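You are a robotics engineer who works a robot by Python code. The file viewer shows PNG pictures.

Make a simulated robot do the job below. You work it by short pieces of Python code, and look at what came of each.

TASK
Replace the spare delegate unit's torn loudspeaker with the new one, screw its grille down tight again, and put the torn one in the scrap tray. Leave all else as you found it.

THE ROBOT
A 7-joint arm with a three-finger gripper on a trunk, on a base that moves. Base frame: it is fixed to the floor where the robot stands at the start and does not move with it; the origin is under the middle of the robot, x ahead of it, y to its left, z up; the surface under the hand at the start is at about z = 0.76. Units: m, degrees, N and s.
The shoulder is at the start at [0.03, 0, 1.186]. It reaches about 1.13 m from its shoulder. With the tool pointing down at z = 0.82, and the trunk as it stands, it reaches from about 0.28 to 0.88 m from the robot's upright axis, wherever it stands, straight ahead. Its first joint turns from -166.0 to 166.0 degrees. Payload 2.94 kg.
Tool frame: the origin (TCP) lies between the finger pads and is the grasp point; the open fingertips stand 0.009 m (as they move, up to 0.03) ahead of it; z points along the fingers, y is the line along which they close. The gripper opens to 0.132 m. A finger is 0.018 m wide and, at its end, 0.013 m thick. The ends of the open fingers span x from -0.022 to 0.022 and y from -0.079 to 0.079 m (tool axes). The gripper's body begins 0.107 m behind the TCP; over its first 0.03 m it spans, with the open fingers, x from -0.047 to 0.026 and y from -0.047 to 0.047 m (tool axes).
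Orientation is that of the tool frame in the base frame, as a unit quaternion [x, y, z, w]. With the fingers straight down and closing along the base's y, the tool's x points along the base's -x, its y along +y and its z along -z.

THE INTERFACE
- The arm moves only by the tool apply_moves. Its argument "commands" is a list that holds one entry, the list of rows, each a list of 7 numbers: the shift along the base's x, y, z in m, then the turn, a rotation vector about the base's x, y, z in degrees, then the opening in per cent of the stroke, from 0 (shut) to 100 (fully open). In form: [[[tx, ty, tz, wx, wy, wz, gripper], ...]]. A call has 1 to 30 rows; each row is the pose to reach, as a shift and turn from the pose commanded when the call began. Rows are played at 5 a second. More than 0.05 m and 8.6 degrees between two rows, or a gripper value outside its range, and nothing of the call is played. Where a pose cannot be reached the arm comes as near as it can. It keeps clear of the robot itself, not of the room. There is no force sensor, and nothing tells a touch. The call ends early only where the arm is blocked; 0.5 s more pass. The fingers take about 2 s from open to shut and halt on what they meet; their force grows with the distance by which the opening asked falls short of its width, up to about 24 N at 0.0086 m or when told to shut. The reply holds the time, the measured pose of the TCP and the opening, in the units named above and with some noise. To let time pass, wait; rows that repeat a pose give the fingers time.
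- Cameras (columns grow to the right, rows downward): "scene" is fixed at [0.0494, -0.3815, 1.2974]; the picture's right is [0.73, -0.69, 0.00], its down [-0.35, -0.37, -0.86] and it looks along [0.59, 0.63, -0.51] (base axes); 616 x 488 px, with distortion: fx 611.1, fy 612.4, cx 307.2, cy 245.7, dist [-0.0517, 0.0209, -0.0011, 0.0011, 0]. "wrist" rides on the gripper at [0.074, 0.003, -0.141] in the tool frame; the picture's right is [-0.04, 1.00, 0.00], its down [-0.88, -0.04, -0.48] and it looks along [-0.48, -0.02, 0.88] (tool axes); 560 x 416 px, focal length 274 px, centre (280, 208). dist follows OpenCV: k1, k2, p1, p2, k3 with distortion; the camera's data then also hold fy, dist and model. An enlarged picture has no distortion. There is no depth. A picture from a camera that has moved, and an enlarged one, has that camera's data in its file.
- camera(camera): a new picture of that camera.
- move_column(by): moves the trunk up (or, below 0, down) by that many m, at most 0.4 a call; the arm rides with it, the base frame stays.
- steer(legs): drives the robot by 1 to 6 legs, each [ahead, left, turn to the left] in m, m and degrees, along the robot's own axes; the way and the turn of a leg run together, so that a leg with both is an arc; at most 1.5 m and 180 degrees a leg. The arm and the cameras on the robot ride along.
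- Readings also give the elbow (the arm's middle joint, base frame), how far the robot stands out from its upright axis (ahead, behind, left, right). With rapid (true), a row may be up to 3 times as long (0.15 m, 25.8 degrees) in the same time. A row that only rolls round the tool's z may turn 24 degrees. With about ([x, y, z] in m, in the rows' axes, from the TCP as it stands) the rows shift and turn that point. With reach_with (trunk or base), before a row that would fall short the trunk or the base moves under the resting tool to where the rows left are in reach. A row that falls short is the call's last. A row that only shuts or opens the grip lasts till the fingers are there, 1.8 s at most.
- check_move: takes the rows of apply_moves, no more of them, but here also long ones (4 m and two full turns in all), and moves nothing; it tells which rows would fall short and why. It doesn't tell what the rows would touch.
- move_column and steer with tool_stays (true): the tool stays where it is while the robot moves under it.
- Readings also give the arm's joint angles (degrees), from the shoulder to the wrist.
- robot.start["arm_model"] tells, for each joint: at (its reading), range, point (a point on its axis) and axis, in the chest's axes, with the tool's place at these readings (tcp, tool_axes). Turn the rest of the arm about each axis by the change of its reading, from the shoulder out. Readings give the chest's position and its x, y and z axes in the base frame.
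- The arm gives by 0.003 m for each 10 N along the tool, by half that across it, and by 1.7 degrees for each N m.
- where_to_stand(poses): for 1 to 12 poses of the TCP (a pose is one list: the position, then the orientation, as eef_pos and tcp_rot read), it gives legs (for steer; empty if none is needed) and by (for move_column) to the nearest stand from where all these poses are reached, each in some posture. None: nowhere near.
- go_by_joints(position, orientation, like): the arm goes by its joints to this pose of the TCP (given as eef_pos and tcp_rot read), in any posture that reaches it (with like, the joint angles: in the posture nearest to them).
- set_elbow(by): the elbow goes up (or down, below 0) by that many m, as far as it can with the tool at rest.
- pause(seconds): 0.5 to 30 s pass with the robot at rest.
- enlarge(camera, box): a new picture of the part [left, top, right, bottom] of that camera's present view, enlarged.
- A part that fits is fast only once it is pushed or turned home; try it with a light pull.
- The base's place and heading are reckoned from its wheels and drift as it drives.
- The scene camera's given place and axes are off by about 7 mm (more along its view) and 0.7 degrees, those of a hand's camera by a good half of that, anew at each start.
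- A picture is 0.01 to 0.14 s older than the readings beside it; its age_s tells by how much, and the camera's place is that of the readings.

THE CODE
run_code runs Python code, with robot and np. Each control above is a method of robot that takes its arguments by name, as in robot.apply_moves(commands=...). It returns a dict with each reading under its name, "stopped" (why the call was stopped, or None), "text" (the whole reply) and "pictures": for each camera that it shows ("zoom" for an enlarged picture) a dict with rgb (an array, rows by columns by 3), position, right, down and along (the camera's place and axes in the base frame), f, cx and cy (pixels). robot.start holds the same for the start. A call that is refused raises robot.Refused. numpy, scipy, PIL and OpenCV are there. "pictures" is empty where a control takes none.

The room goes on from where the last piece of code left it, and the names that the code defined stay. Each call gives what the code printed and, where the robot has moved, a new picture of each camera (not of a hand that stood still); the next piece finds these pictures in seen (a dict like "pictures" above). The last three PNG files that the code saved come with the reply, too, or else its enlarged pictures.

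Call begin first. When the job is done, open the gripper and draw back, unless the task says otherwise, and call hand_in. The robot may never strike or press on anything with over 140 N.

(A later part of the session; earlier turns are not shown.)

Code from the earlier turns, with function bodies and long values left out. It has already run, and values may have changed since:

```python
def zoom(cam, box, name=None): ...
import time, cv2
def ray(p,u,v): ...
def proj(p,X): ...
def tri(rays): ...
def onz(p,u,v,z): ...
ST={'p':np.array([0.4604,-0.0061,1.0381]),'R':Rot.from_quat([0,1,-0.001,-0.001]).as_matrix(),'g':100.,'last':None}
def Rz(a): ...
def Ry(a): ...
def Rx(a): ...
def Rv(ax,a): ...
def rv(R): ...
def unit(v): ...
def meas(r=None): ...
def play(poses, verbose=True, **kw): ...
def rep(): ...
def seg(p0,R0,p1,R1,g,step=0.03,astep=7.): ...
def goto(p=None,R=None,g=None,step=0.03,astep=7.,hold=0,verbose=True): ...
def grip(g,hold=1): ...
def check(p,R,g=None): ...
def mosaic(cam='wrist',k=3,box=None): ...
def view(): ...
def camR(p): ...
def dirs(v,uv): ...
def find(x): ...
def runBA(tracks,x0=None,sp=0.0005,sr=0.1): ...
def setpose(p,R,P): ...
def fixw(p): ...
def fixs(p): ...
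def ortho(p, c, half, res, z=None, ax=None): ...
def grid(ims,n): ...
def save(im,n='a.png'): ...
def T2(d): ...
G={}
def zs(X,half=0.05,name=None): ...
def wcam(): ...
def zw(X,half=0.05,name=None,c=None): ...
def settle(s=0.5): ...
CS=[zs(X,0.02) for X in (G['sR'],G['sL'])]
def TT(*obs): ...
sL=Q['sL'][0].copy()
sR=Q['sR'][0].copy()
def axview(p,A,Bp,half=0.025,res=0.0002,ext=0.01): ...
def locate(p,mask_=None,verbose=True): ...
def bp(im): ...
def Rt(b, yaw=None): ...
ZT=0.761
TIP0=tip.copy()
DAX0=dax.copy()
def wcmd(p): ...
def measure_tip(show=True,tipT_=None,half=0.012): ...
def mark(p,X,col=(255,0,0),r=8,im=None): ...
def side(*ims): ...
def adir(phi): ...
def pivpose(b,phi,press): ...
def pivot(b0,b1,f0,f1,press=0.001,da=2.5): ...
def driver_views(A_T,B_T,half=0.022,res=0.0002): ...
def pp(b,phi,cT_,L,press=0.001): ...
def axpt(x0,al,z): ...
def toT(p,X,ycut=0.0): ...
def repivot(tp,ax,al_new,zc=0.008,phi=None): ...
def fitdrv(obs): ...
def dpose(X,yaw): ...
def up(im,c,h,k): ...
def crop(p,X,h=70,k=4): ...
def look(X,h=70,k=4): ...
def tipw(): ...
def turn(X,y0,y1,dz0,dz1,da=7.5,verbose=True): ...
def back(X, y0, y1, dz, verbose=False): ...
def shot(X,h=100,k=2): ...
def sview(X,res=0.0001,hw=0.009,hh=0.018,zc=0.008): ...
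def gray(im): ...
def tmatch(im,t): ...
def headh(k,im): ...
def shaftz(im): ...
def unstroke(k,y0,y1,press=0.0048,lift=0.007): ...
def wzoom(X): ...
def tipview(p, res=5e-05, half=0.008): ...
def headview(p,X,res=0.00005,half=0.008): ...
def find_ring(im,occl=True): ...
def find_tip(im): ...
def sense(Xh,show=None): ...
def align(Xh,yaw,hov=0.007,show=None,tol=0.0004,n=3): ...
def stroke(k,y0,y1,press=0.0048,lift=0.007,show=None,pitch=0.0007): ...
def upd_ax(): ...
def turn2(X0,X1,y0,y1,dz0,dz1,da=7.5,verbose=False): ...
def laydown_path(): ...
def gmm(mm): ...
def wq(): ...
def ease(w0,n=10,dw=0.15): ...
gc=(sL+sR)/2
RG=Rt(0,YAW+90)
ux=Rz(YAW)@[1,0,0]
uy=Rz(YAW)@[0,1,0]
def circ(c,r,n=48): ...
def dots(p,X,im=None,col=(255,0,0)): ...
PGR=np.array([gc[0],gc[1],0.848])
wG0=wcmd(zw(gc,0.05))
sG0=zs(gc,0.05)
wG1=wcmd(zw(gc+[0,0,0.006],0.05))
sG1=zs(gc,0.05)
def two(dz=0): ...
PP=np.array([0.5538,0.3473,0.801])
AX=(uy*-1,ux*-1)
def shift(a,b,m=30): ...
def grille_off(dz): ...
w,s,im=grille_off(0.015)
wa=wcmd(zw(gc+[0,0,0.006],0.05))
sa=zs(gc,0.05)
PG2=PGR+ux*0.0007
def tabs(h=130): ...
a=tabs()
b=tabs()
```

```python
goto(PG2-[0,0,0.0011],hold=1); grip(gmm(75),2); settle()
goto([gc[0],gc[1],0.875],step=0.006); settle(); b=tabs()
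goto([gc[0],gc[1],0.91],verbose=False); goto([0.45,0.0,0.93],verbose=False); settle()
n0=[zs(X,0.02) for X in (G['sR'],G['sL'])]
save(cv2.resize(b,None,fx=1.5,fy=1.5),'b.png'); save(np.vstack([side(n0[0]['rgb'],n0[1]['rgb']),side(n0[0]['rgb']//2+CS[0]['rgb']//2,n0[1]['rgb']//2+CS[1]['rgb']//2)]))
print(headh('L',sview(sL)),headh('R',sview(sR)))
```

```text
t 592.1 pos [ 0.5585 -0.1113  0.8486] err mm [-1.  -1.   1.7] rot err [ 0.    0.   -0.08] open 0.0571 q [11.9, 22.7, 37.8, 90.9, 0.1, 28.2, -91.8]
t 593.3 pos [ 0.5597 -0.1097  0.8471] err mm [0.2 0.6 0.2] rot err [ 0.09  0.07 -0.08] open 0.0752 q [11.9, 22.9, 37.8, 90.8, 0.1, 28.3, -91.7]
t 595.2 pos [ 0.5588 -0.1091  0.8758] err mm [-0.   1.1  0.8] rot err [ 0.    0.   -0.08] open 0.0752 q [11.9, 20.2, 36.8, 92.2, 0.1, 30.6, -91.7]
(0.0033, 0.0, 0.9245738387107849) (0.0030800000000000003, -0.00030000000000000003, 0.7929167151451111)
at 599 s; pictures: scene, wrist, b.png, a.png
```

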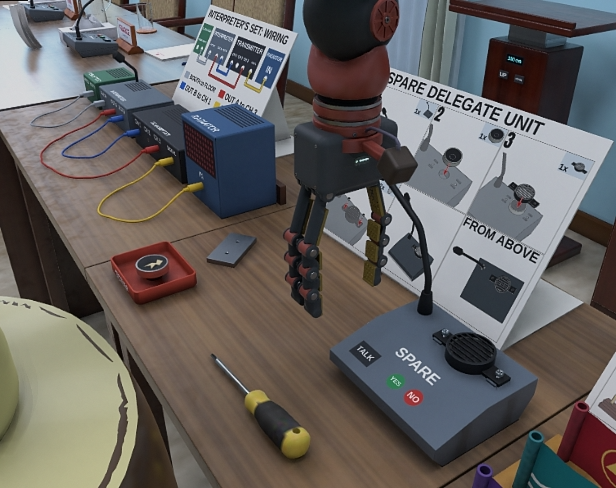

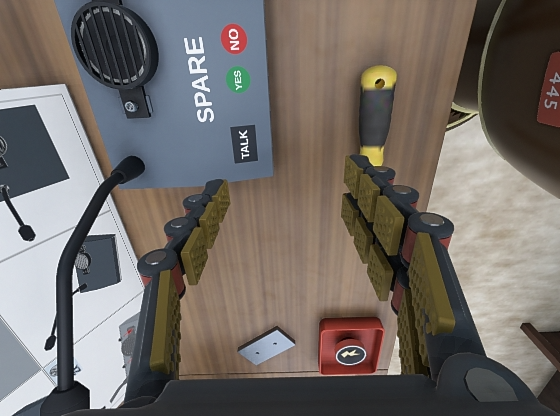

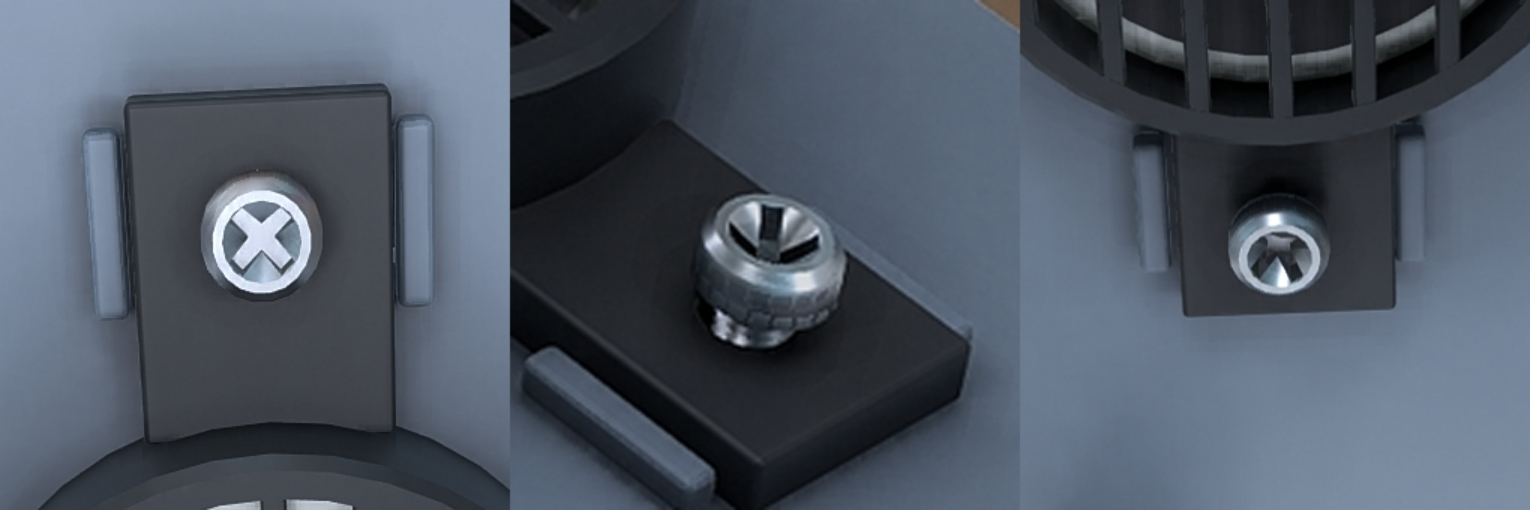

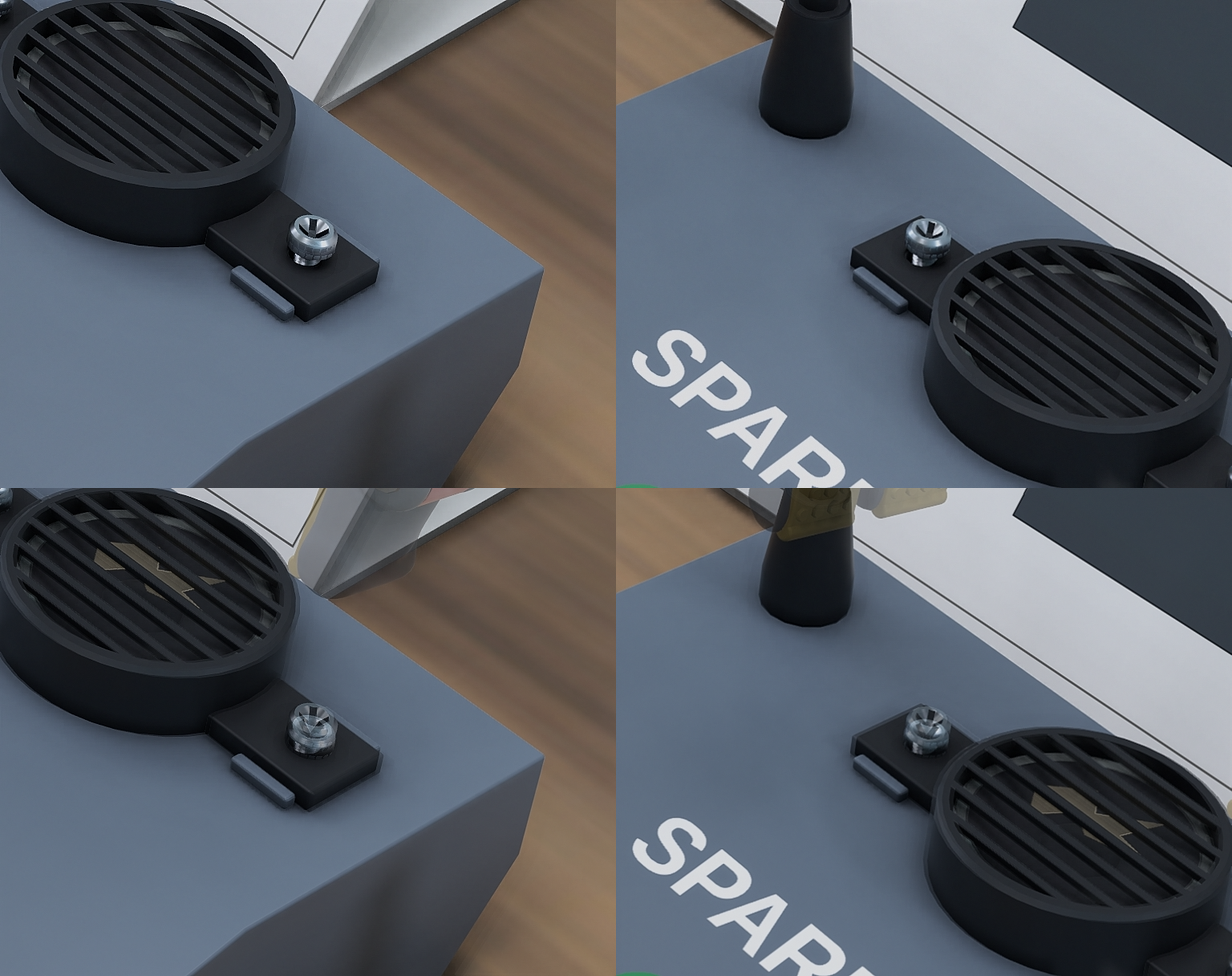

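```python
def tab_off():
    s=zs(G['sR'],0.02); c0=sR*[1,1,0]+[0,0,0.8215]
    a=ortho(s,c0,0.016,0.0001,ax=AX); b=ortho(CS[0],c0,0.016,0.0001,ax=AX)
    # outer end of the right tab only
    f=lambda im: cv2.GaussianBlur(gray(im),(0,0),1.5)
    A,Bq=f(a),f(b); t=Bq[215:290,215:300]; r=cv2.matchTemplate(A[195:310,195:320],t,cv2.TM_CCOEFF_NORMED); _,mx,_,(c,r_)=cv2.minMaxLoc(r)
    return np.array([-(r_-20),-(c-20)])*0.1,mx,np.hstack([a,b,a//2+b//2])
d,mx,im0=tab_off(); print(d,mx)
goto([gc[0],gc[1],0.91],verbose=False); goto(PG2+[0,0,0.006],step=0.012,verbose=False); goto(PG2,step=0.003); settle()
grip(gmm(62)); grip(gmm(53),2); settle(); d,mx,im1=tab_off(); print(d,mx)
goto(ST['p']-uy*d[1]*1e-3,hold=2); settle(); d,mx,im2=tab_off(); print(d,mx)
save(np.vstack([im0,im1,im2]))
```

```text
[-0.1  0.7] 0.9476489424705505
t 604.1 pos [ 0.5588 -0.1101  0.8496] err mm [-0.7  0.2  1.6] rot err [ 0.09  0.07 -0.15] open 0.0752 q [11.9, 22.6, 38.0, 90.7, 0.1, 28.4, -91.7]
t 605.3 pos [ 0.558  -0.111   0.8474] err mm [-1.5 -0.7 -0.6] rot err [ 0.1   0.23 -0.15] open 0.0622 q [11.9, 22.7, 38.1, 90.7, 0.0, 28.4, -91.7]
t 606.3 pos [ 0.5583 -0.1114  0.8493] err mm [-1.2 -1.1  1.3] rot err [ 0.03  0.32 -0.08] open 0.0565 q [11.9, 22.7, 38.0, 90.6, 0.0, 28.7, -91.6]
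[0.  0.7] 0.9221416711807251
t 607.5 pos [ 0.5583 -0.1114  0.8493] err mm [-1.1 -0.4  1.3] rot err [ 0.03  0.32 -0.08] open 0.0565 q [11.9, 22.7, 38.0, 90.6, 0.0, 28.7, -91.6]
[0.  0.8] 0.921624481678009
at 608 s; pictures: scene, wrist, a.png
```

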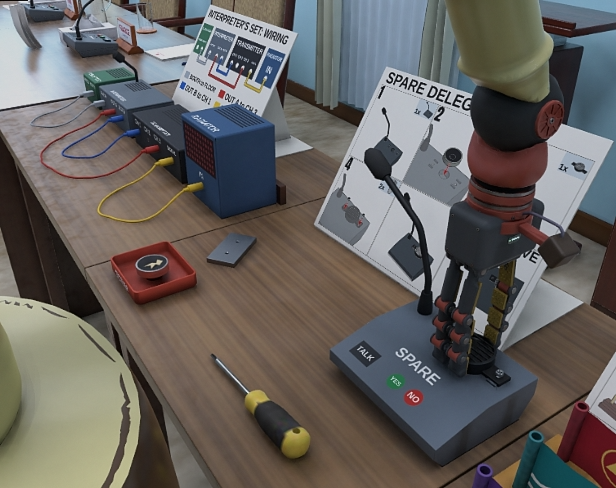

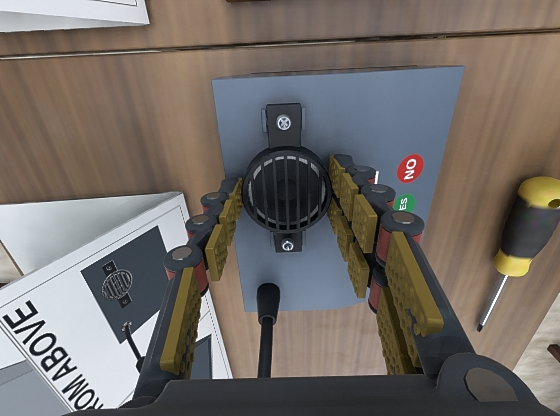

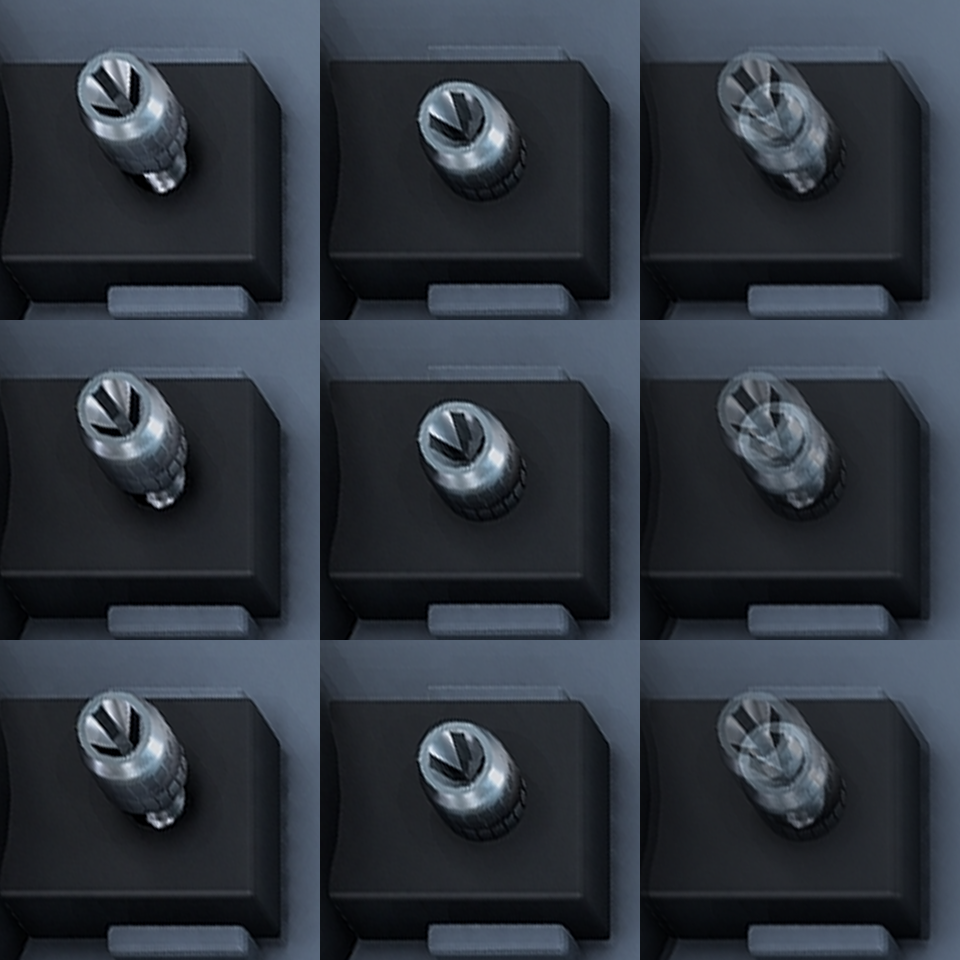

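```python
for i in range(4):
    goto(ST['p']-uy*0.0004,hold=2,verbose=False); settle(); d,mx,im2=tab_off(); print(d,mx)
    if d[1]<0.35: break
grip(gmm(75),2); settle(); goto([gc[0],gc[1],0.875],step=0.006); settle(); b=tabs(); d,mx,im3=tab_off(); print(d,mx)
print(headh('R',sview(sR)))
save(im3); save(cv2.resize(b,None,fx=1.5,fy=1.5),'b.png')
```

```text
[-0.1  0.1] 0.9556717276573181
t 610.4 pos [ 0.558  -0.1112  0.8497] err mm [-1.3  0.2  1.7] rot err [ 0.03  0.32 -0.08] open 0.0753 q [11.9, 22.8, 37.9, 90.6, -0.1, 28.8, -91.6]
t 612.3 pos [ 0.5586 -0.1096  0.8758] err mm [-0.2  0.6  0.8] rot err [ 0.03  0.32 -0.08] open 0.0753 q [11.8, 20.3, 36.9, 91.8, -0.1, 31.0, -91.5]
[-0.2  0. ] 0.9919275045394897
(0.0030800000000000003, -0.0004, 0.7704790830612183)
at 613 s; pictures: scene, wrist, a.png, b.png
```

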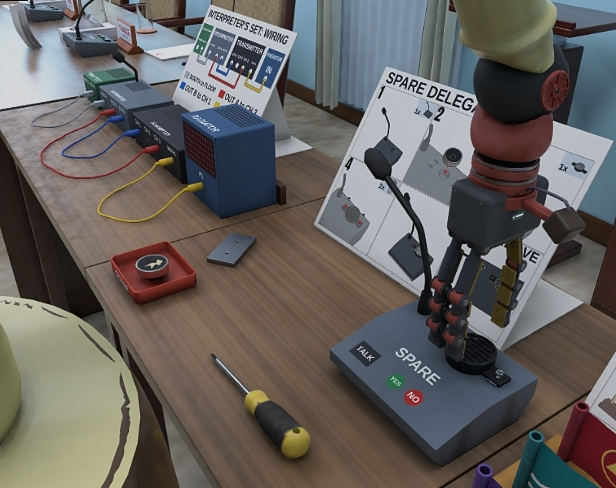

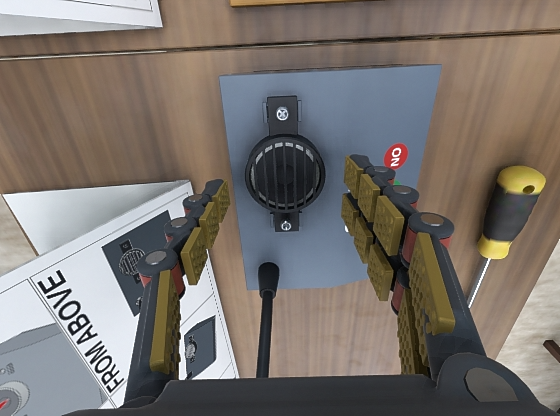

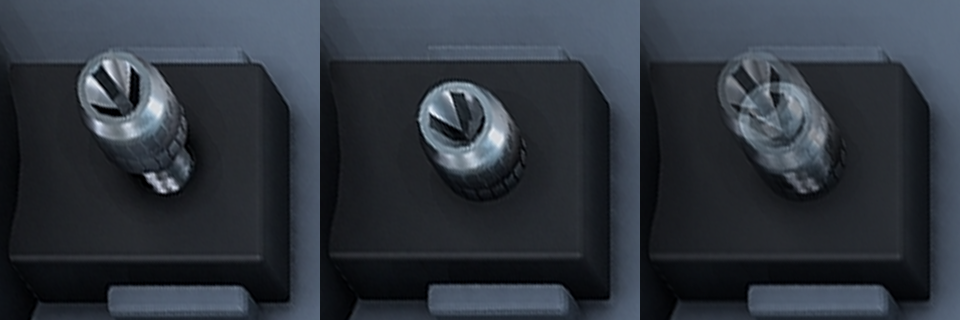

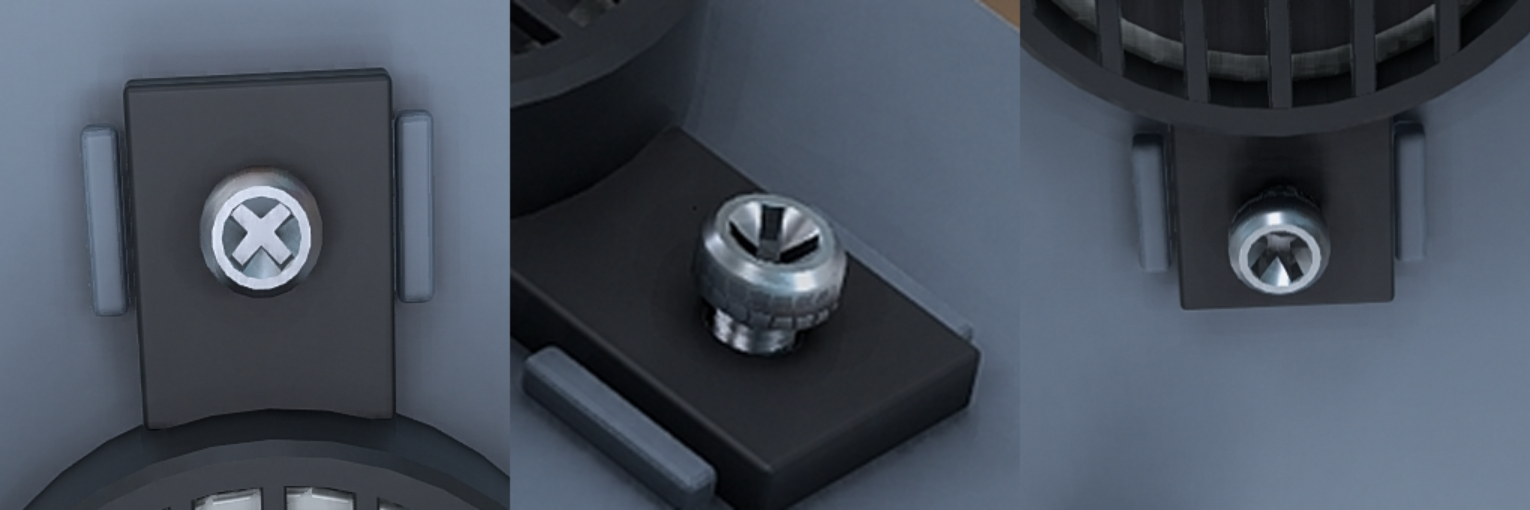

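```python
goto([gc[0],gc[1],0.91],verbose=False); goto([0.42,0.02,0.92],g=45,verbose=False); goto([0.385,0.07,0.90],Rt(0)); settle()
w=wcmd(zw([0.36,0.055,0.775],0.11)); s=zs([0.36,0.055,0.775],0.08)
tip=TIP0+[0.001,-0.004,0]; end=tip-DAX0*0.2053; ims=[]; FF=[]
for p in (w,s):
    im,f_=axview(p,tip,end); im=im.copy(); FF.append(f_)
    for u in range(50,im.shape[1],50): cv2.line(im,(u,120),(u,130),(255,0,0),1); cv2.line(im,(u-8,125),(u+8,125),(255,0,0),1)
    ims.append(im)
save(np.vstack(ims))
```

```text
t 617.1 pos [0.3851 0.0712 0.9012] err mm [0.1 1.2 1.2] rot err [0.01 0.16 0.04] open 0.0591 q [-11.0, -1.4, 43.6, 117.5, 0.3, 20.1, -71.6]
at 618 s; pictures: scene, wrist, a.png
```

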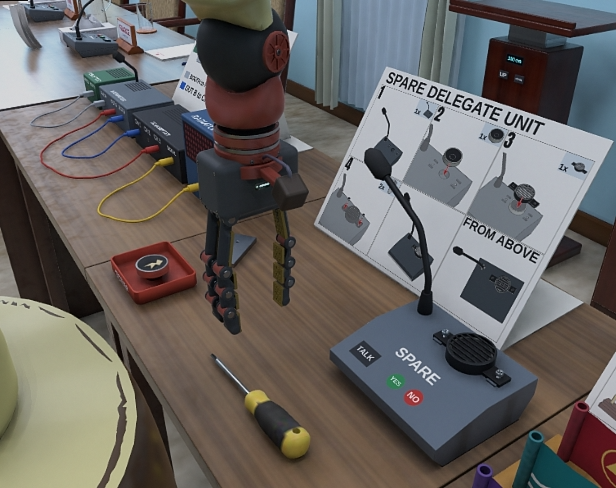

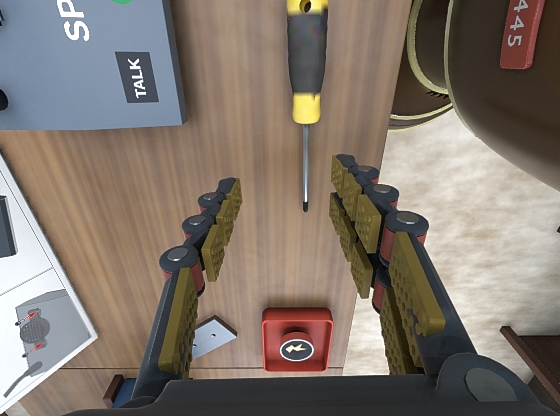

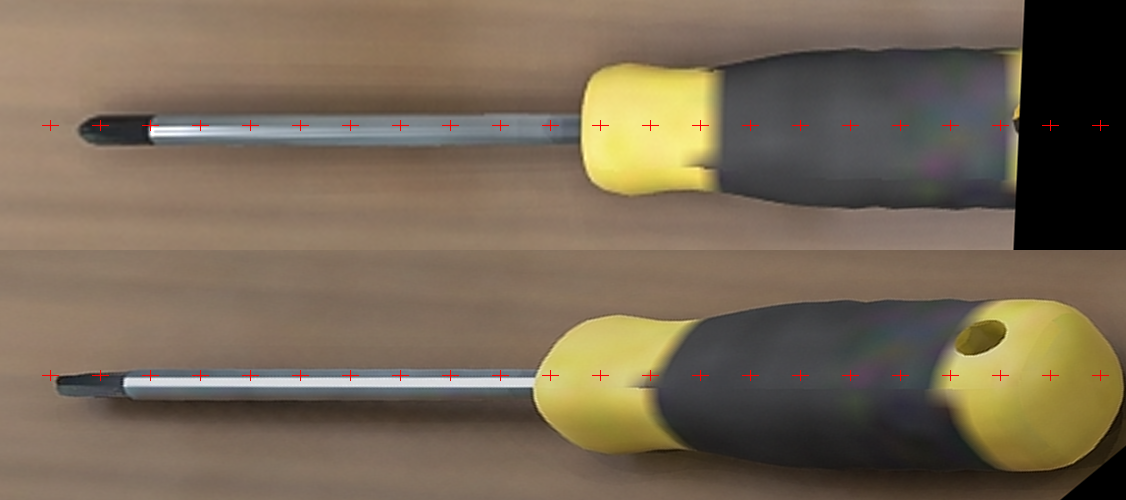

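```python
def tri2(uvs): return tri([(p['position'],unit(f_(*uv)-p['position'])) for p,f_,uv in zip((w,s),FF,uvs)])
tip,e1=tri2([(77,130),(60,135)]); hc,e2=tri2([(900,128),(900,134)]); print(tip,e1,hc,e2)
hc=FF[0](900,128); hc[2]=0.7772; tip[2]=0.7662; dax=unit(tip-hc); print(dax)
gp=tip-dax*0.163; Rg=Rt(14); pg=gp-0.0212*Rg[:,2]; print(pg, check(pg,Rg))
goto(pg+[0,0,0.045],Rg); goto(pg+[0,0,0.008],step=0.015); goto(pg,step=0.004); settle()
grip(28); grip(20,2); settle(); rep()
tipT=Rg.T@(tip-pg); axT=Rg.T@dax; al0=np.degrees(np.arctan2(-axT[0],axT[2])); print(tipT,al0)
b=zw(gp,0.06,'b.png')
```

```text
[0.3721 0.1527 0.7664] [0.0011, 0.0011] [ 0.3506 -0.0113  0.7758] [0.0004, 0.0004]
[ 0.1276  0.9896 -0.0663]
[ 0.3506 -0.0137  0.7976] every row is in reach
t 618.9 pos [ 0.3486 -0.0139  0.8439] err mm [-2.  -0.2  1.3] rot err [ 0.41  0.04 -0.09] open 0.0591 q [14.6, -11.8, 68.4, 107.4, 40.1, 22.6, -134.9]
t 620.0 pos [ 0.3502 -0.0146  0.8072] err mm [-0.4 -0.9  1.6] rot err [ 0.34  0.12 -0.08] open 0.0591 q [14.6, -9.9, 75.0, 101.5, 44.2, 20.6, -139.2]
t 620.9 pos [ 0.3496 -0.0149  0.7994] err mm [-1.  -1.2  1.8] rot err [ 0.17 -0.01 -0.27] open 0.0591 q [14.6, -9.5, 76.4, 100.2, 45.0, 20.3, -140.1]
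t 622.5 pos [ 0.3492 -0.0142  0.7997] err mm [-1.4 -0.5  2.1] rot err [ 0.25  0.05 -0.1 ] open 0.0371 q [14.5, -9.3, 76.3, 100.1, 44.9, 20.3, -139.9]
t 623.5 pos [ 0.349  -0.0141  0.7996] err mm [-1.6 -0.4  2. ] rot err [ 0.19  0.29 -0.07] open 0.0336 q [14.5, -9.2, 76.0, 100.2, 44.6, 20.4, -139.7]
t 624.0 pos [ 0.349  -0.0141  0.7996] err mm [-1.6 -0.4  2. ] rot err [ 0.19  0.29 -0.07] open 0.0336 q [14.5, -9.2, 76.0, 100.2, 44.6, 20.4, -139.7]
[-0.1552  0.0011  0.071 ] 72.1974092006716
at 624 s; pictures: scene, wrist, b.png
```

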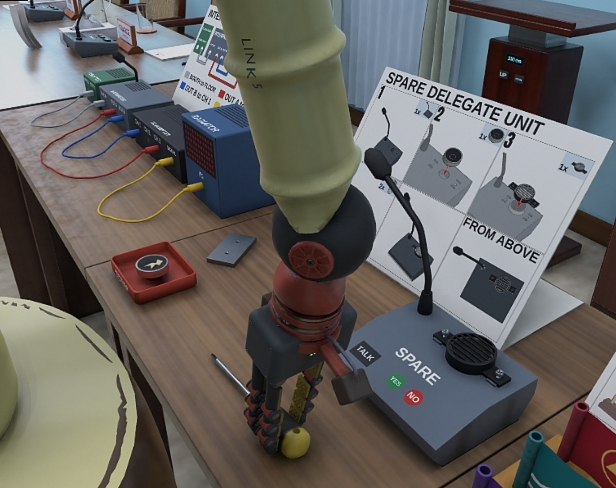

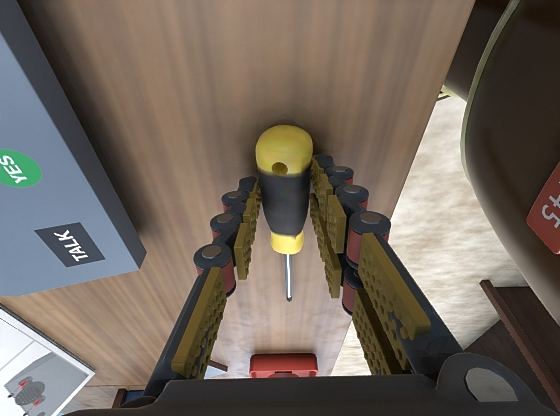

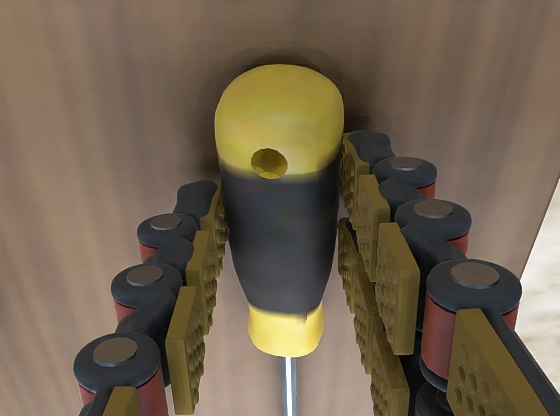

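```python
grip(34); goto(pg-[0,0,0.002],hold=2); grip(28); grip(20,2); settle(); rep()
goto(pg+[0,0,0.03],step=0.008,verbose=False)
goto([0.40,0.08,0.90],Rt(5),verbose=False); goto([0.42,0.17,0.99],Rt(-30),verbose=False); goto([0.42,0.19,0.98],Rt(-78),verbose=False)
R1=Rt(-85); Tt=np.array([0.41,0.13,ZT])
goto(Tt+[0,0,0.01]-R1@tipT,R1,step=0.015); settle(); rep()
w,s,tw=measure_tip(); save(side(mark(w,tw),mark(s,tw))); print(proj(w,tw),proj(s,tw),tw); a=zs(Tt+[0,0.02,0.1],0.11,'b.png')
```

```text
t 625.1 pos [ 0.3495 -0.0141  0.7988] err mm [-1.1 -0.4  1.2] rot err [ 0.19  0.29 -0.07] open 0.0448 q [14.5, -9.1, 76.0, 100.2, 44.6, 20.3, -139.6]
t 625.8 pos [ 0.349  -0.0143  0.7976] err mm [-1.6 -0.6  2. ] rot err [ 0.19  0.29 -0.07] open 0.0448 q [14.5, -9.0, 76.4, 99.8, 44.8, 20.2, -139.9]
t 626.6 pos [ 0.349  -0.014   0.7977] err mm [-1.6 -0.3  2.1] rot err [ 0.19  0.29 -0.07] open 0.037 q [14.5, -9.0, 76.3, 100.0, 44.7, 20.2, -139.7]
t 627.6 pos [ 0.3492 -0.014   0.7977] err mm [-1.4 -0.3  2.1] rot err [-0.15  0.14 -0.  ] open 0.0334 q [14.1, -9.3, 76.5, 100.1, 44.8, 19.7, -139.7]
t 628.1 pos [ 0.3493 -0.0139  0.7976] err mm [-1.3 -0.2  2. ] rot err [-0.15  0.14 -0.  ] open 0.0334 q [14.3, -9.3, 76.5, 100.0, 44.8, 19.9, -139.8]
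t 636.4 pos [0.4173 0.1879 0.9314] err mm [-1.5  1.3 -0.4] rot err [0.3  0.2  0.18] open 0.0334 q [-46.9, 52.2, 30.0, 73.2, -36.6, 104.4, -14.5]
t 636.9 pos [0.4176 0.1883 0.9314] err mm [-1.2  1.7 -0.4] rot err [ 0.3   0.21 -0.05] open 0.0334 q [-46.9, 52.2, 30.0, 73.2, -36.6, 104.5, -14.5]
[[283.012  211.0168]] [[312.0474 245.4276]] [0.41  0.13  0.771]
at 637 s; pictures: scene, wrist, a.png, b.png
```

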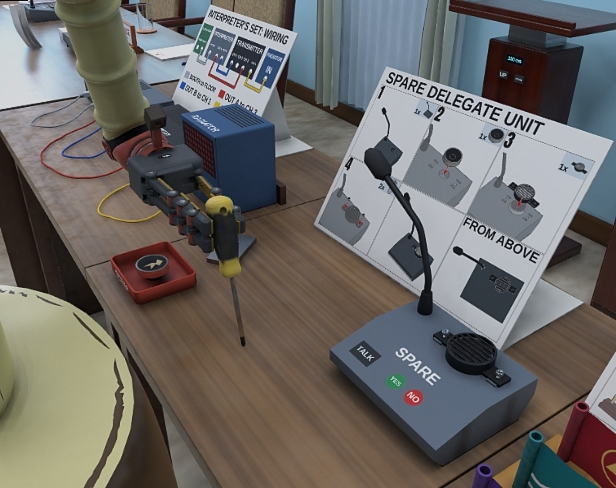

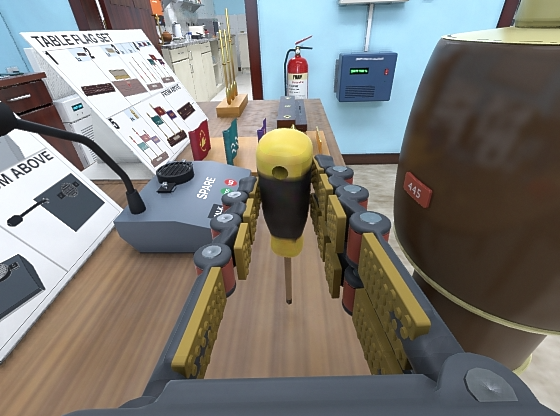

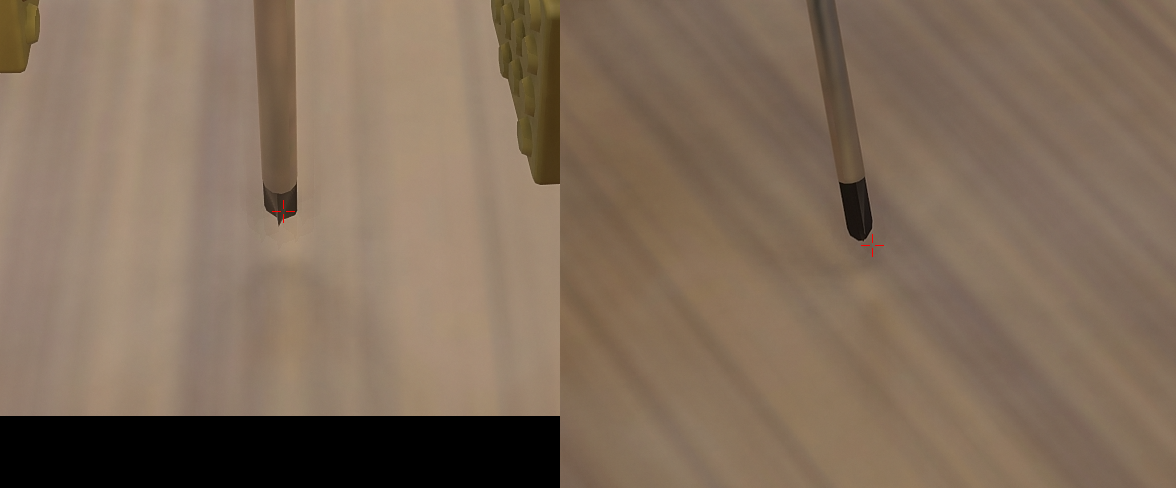

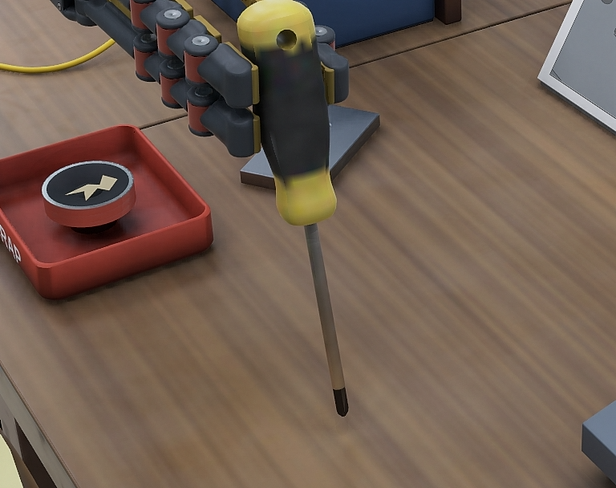

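```python
X,e_=TT((w,(280,213)),(s,(302,240))); print(X,e_)
Lp=0.162; f0=-85+al0
goto(*pivpose(-85,f0,0.0005),step=0.004)
pivot(-85,-62,f0,-18); settle(); rep()
a=zs(Tt+[0,0.02,0.1],0.11); b=wcmd(zw(ST['p']+ST['R']@[0,0,0.03],0.06)); save(side(mark(a,Tt),b['rgb']))
```

```text
[0.4098 0.1317 0.7721] [0.001, 0.001]
t 637.8 pos [0.4168 0.1875 0.922 ] err mm [-0.9  1.   1.7] rot err [0.36 0.25 0.12] open 0.0334 q [-46.9, 53.4, 30.1, 72.4, -36.5, 104.1, -14.2]
t 640.0 pos [0.4187 0.199  0.9249] err mm [-0.6  0.8  0.9] rot err [-0.26 -0.04 -0.08] open 0.0321 q [-45.8, 39.4, 32.0, 80.3, -31.6, 85.6, -16.1]
t 640.5 pos [0.4193 0.1999 0.9243] err mm [0.  1.7 0.3] rot err [-0.44  0.07 -0.23] open 0.0321 q [-45.9, 39.5, 32.0, 80.3, -31.6, 85.7, -16.1]
at 641 s; pictures: scene, wrist, a.png
```

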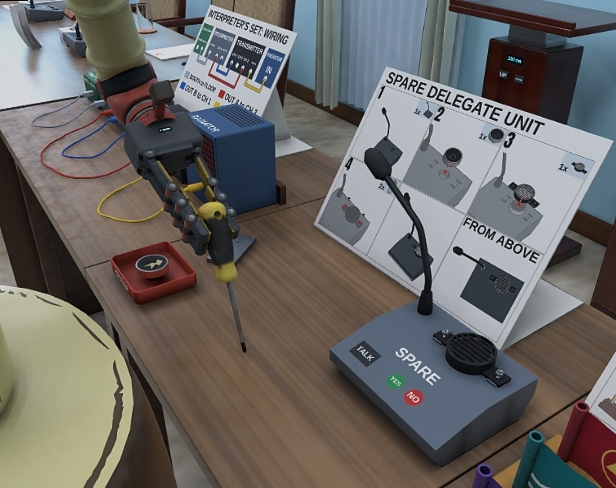

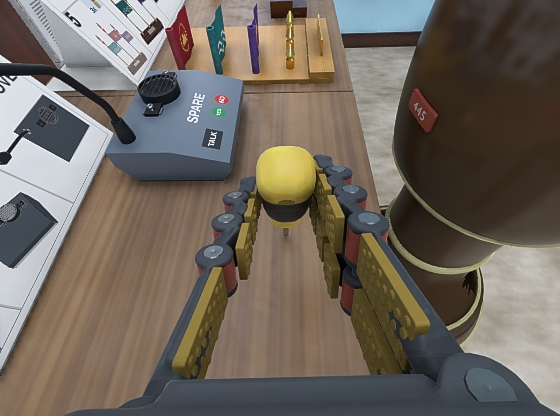

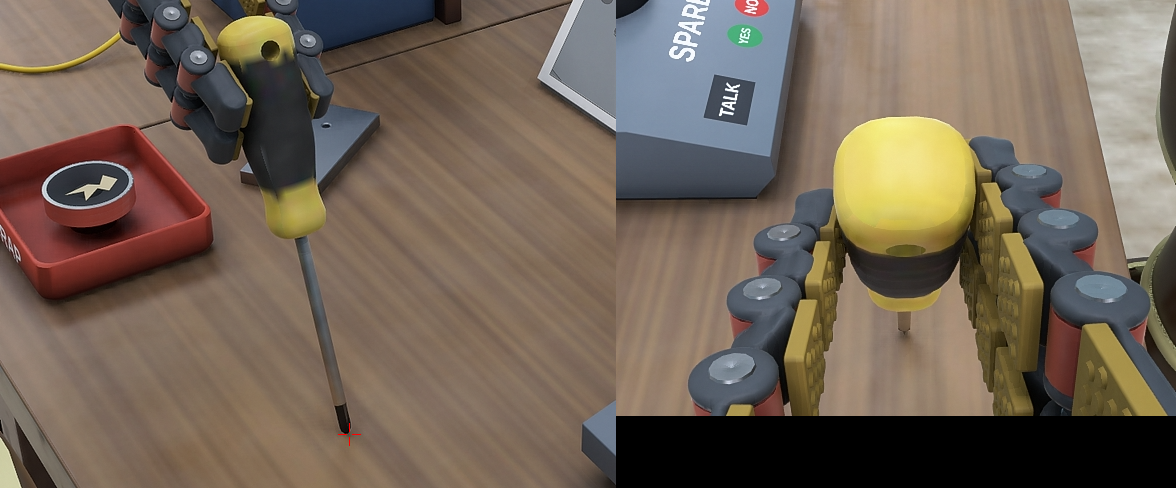

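```python
pivot(-62,-20,-18,-20); settle()
goto(ST['p']+[0,0,0.02],step=0.01,verbose=False)
goto([0.40,0.05,0.99],Rt(0,-43)); settle(); rep()
o=driver_views(np.array([0,0,0.19]),np.array([0,0,-0.015]))
save(o[0][0])
```

```text
t 644.4 pos [0.4176 0.1941 0.9335] err mm [-0.8  2.   1.3] rot err [-0.32  0.07  0.07] open 0.0315 q [-35.4, 12.4, 37.1, 100.7, -20.5, 45.6, -30.4]
t 650.8 pos [0.399  0.0489 0.9921] err mm [-1.  -1.1  2.1] rot err [-0.13 -0.32  0.18] open 0.0315 q [-7.6, -10.0, 40.2, 117.1, -0.2, 32.3, 50.6]
t 651.3 pos [0.3995 0.0489 0.9919] err mm [-0.5 -1.1  1.9] rot err [-0.   -0.   -0.07] open 0.0315 q [-7.6, -9.8, 40.1, 116.9, -0.1, 32.6, 50.7]
at 651 s; pictures: scene, wrist, a.png
```

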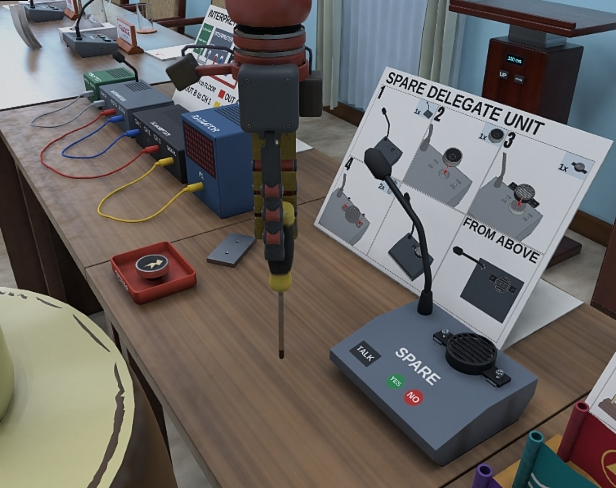

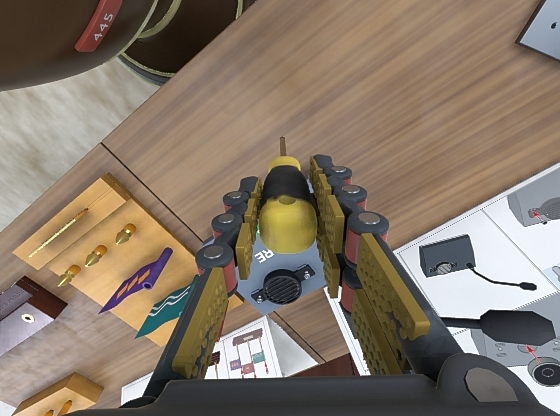

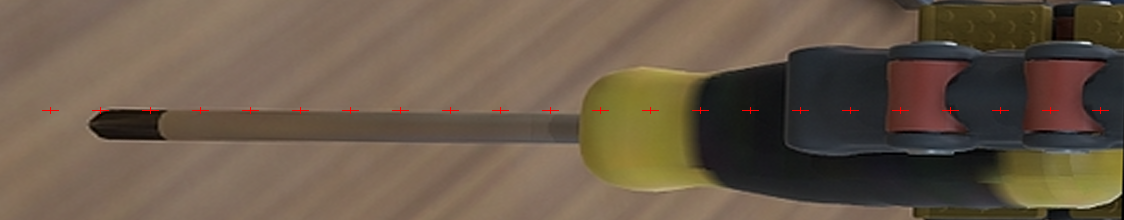

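```python
tp=toT(o[0][2],o[0][1](89,124.5)); nk=toT(o[0][2],o[0][1](578,128.5)); ax=unit(tp-nk); print(tp,nk)
zc=0.02; c=tp+ax*(zc-tp[2])/ax[2]; L=np.linalg.norm(tp-c); al=np.degrees(np.arctan2(-ax[0],ax[2])); phi=14
p,R=pp(phi-al,phi,c,L,0)
goto(p+[0,0,0.025],R,verbose=False); goto(p+[0,0,0.004],step=0.008,verbose=False); goto(p-[0,0,0.0005],step=0.003)
grip(22.6,2)
play([pp(phi-a_,phi,c,L,0.001)+(ST['g'],) for a_ in np.linspace(al,11,7)]); settle()
for k in range(4):
    goto(ST['p']+adir(phi)*0.006,step=0.0015)
    if abs(meas()[0][2]-ST['p'][2])>0.009: break
settle(); grip(20,2); goto(ST['p']+[0,0,0.02],step=0.01)
goto([0.40,0.05,0.97],Rt(0,-43)); settle(); rep()
o=driver_views(axpt(0.0,11,0.165),axpt(0.0,11,-0.03),half=0.03)
save(o[0][0])
```

```text
[-0.0029  0.      0.182 ] [-0.0037  0.      0.0842]
t 657.0 pos [0.4023 0.0819 0.9376] err mm [-1.2 -0.3  1.6] rot err [ 0.19 -0.01 -0.03] open 0.0315 q [-2.2, -16.9, 61.5, 105.9, 29.7, 30.1, -106.0]
t 657.8 pos [0.4019 0.0815 0.938 ] err mm [-1.6 -0.7  2. ] rot err [ 0.02 -0.01  0.06] open 0.0318 q [-2.2, -16.9, 61.4, 106.0, 29.5, 30.2, -105.8]
t 659.6 pos [0.403  0.0856 0.9377] err mm [-1.  -0.4  0.8] rot err [ 0.26  0.19 -0.12] open 0.0318 q [-10.6, -11.7, 54.6, 107.7, 6.7, 28.6, -77.5]
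t 661.0 pos [0.4037 0.0867 0.9363] err mm [-0.5 -0.7  5.2] rot err [ 0.25  0.03 -0.12] open 0.0319 q [-10.9, -11.4, 54.8, 107.5, 6.6, 28.2, -77.2]
t 662.2 pos [0.4038 0.0886 0.9294] err mm [-0.6 -0.2  4.1] rot err [ 0.26  0.19 -0.12] open 0.0312 q [-11.2, -10.7, 55.5, 107.2, 6.7, 27.2, -77.0]
t 663.4 pos [0.4055 0.0896 0.922 ] err mm [ 0.9 -0.7  2.6] rot err [ 0.02  0.29 -0.12] open 0.0312 q [-11.3, -9.9, 55.8, 106.7, 6.7, 26.7, -76.9]
t 664.6 pos [0.4042 0.0918 0.9161] err mm [-0.6  0.1  2.5] rot err [0.11 0.36 0.05] open 0.0308 q [-11.6, -9.3, 56.3, 106.4, 6.8, 25.9, -76.8]
t 666.0 pos [0.4043 0.0918 0.9157] err mm [-0.5  0.1  2.1] rot err [ 0.03  0.28 -0.04] open 0.0308 q [-11.6, -9.3, 56.3, 106.3, 6.7, 26.0, -76.7]
t 667.1 pos [0.404  0.0919 0.9344] err mm [-0.8  0.2  0.8] rot err [ 0.11  0.36 -0.12] open 0.0308 q [-11.6, -11.0, 54.7, 107.4, 6.3, 28.2, -76.1]
t 671.1 pos [0.3998 0.0508 0.9713] err mm [-0.2  0.8  1.3] rot err [ 0.02 -0.26 -0.07] open 0.0308 q [-7.6, -13.4, 48.4, 112.4, 0.1, 32.1, 50.6]
t 671.6 pos [0.3988 0.0492 0.9709] err mm [-1.2 -0.8  0.9] rot err [-0.13 -0.32  0.08] open 0.0308 q [-7.5, -13.5, 48.4, 112.5, 0.1, 32.1, 50.4]
at 672 s; pictures: scene, wrist, a.png
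```

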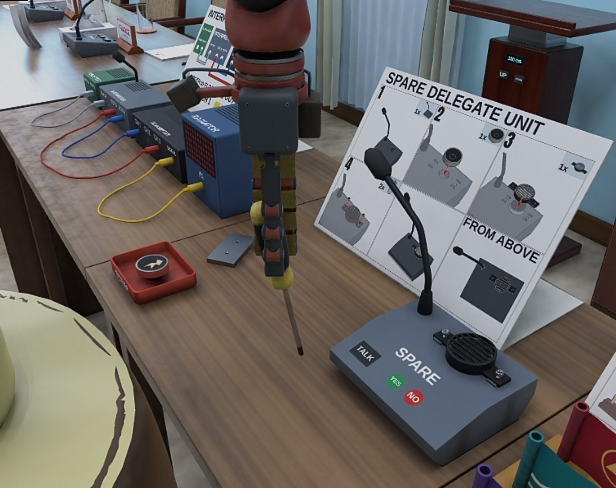

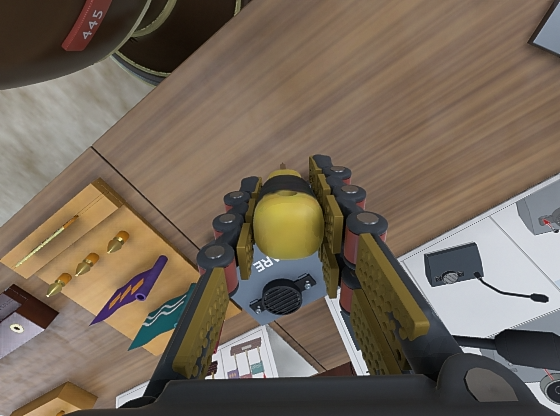

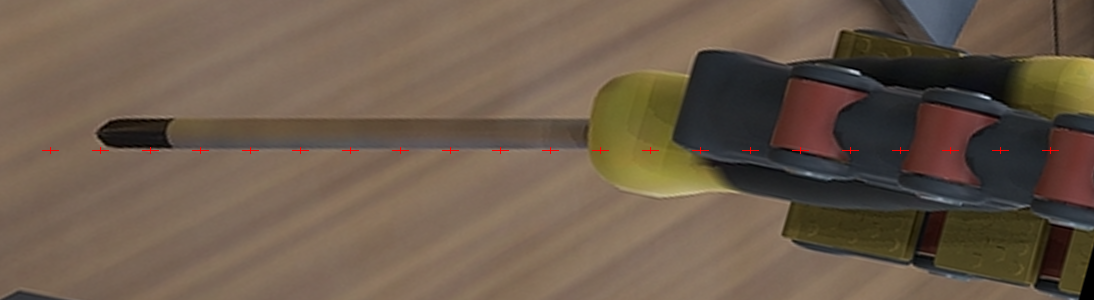

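```python
tp=toT(o[0][2],o[0][1](96,133)); nk=toT(o[0][2],o[0][1](588,133)); ax=unit(tp-nk); print(tp,nk,np.degrees(np.arctan2(-ax[0],ax[2])),[ (tp+ax*(z-tp[2])/ax[2])[0].round(4) for z in (-0.01,0,.01,.02)])
repivot(tp,ax,0.3,zc=0.002)
grip(0,2)
ims=[];OO=[]
for yw in (47,-43,-133):
    goto([0.40,0.05,0.97],Rt(0,yw)); settle()
    o=driver_views(np.array([0,0,0.165]),np.array([0,0,0.04]),half=0.01,res=0.0001); ims.append(o[0][0]); OO.append((o,ST['p'].copy(),ST['R'].copy()))
save(np.vstack(ims)); save(o[1][2]['rgb'],'b.png')
```

```text
[-0.027   0.      0.1572] [-0.0082  0.      0.0605] 10.999999999999984 [np.float64(0.0055), np.float64(0.0035), np.float64(0.0016), np.float64(-0.0004)]
t 677.4 pos [0.416  0.1823 0.912 ] err mm [-1.1  0.2  0.9] rot err [ 0.2   0.06 -0.07] open 0.0308 q [-37.4, 14.6, 42.8, 93.7, -25.1, 52.8, -25.3]
t 679.1 pos [0.417  0.1818 0.9125] err mm [-0.1 -0.2  1.3] rot err [-0.29  0.08 -0.07] open 0.0308 q [-33.7, 9.2, 43.7, 98.4, -20.4, 42.8, -31.9]
t 681.6 pos [0.4157 0.1825 0.9319] err mm [-1.4  0.5  0.7] rot err [0.05 0.24 0.06] open 0.0308 q [-33.7, 7.4, 42.6, 99.3, -19.4, 44.6, -33.1]
t 683.4 pos [0.3991 0.0506 0.9694] err mm [-0.9  0.6 -0.6] rot err [-0.26  0.01  0.13] open 0.0308 q [-7.6, -9.9, 43.6, 115.3, -0.2, 30.9, -39.3]
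t 686.9 pos [0.3992 0.0494 0.9717] err mm [-0.8 -0.6  1.7] rot err [-0.11  0.04  0.08] open 0.0308 q [-7.5, -9.7, 43.1, 115.6, 0.1, 30.8, 50.3]
t 690.4 pos [0.3992 0.0498 0.9717] err mm [-0.8 -0.2  1.7] rot err [-0.36 -0.03  0.03] open 0.0308 q [-7.8, -9.4, 42.8, 115.7, -0.5, 30.9, 141.1]
at 691 s; pictures: scene, wrist, a.png, b.png
```

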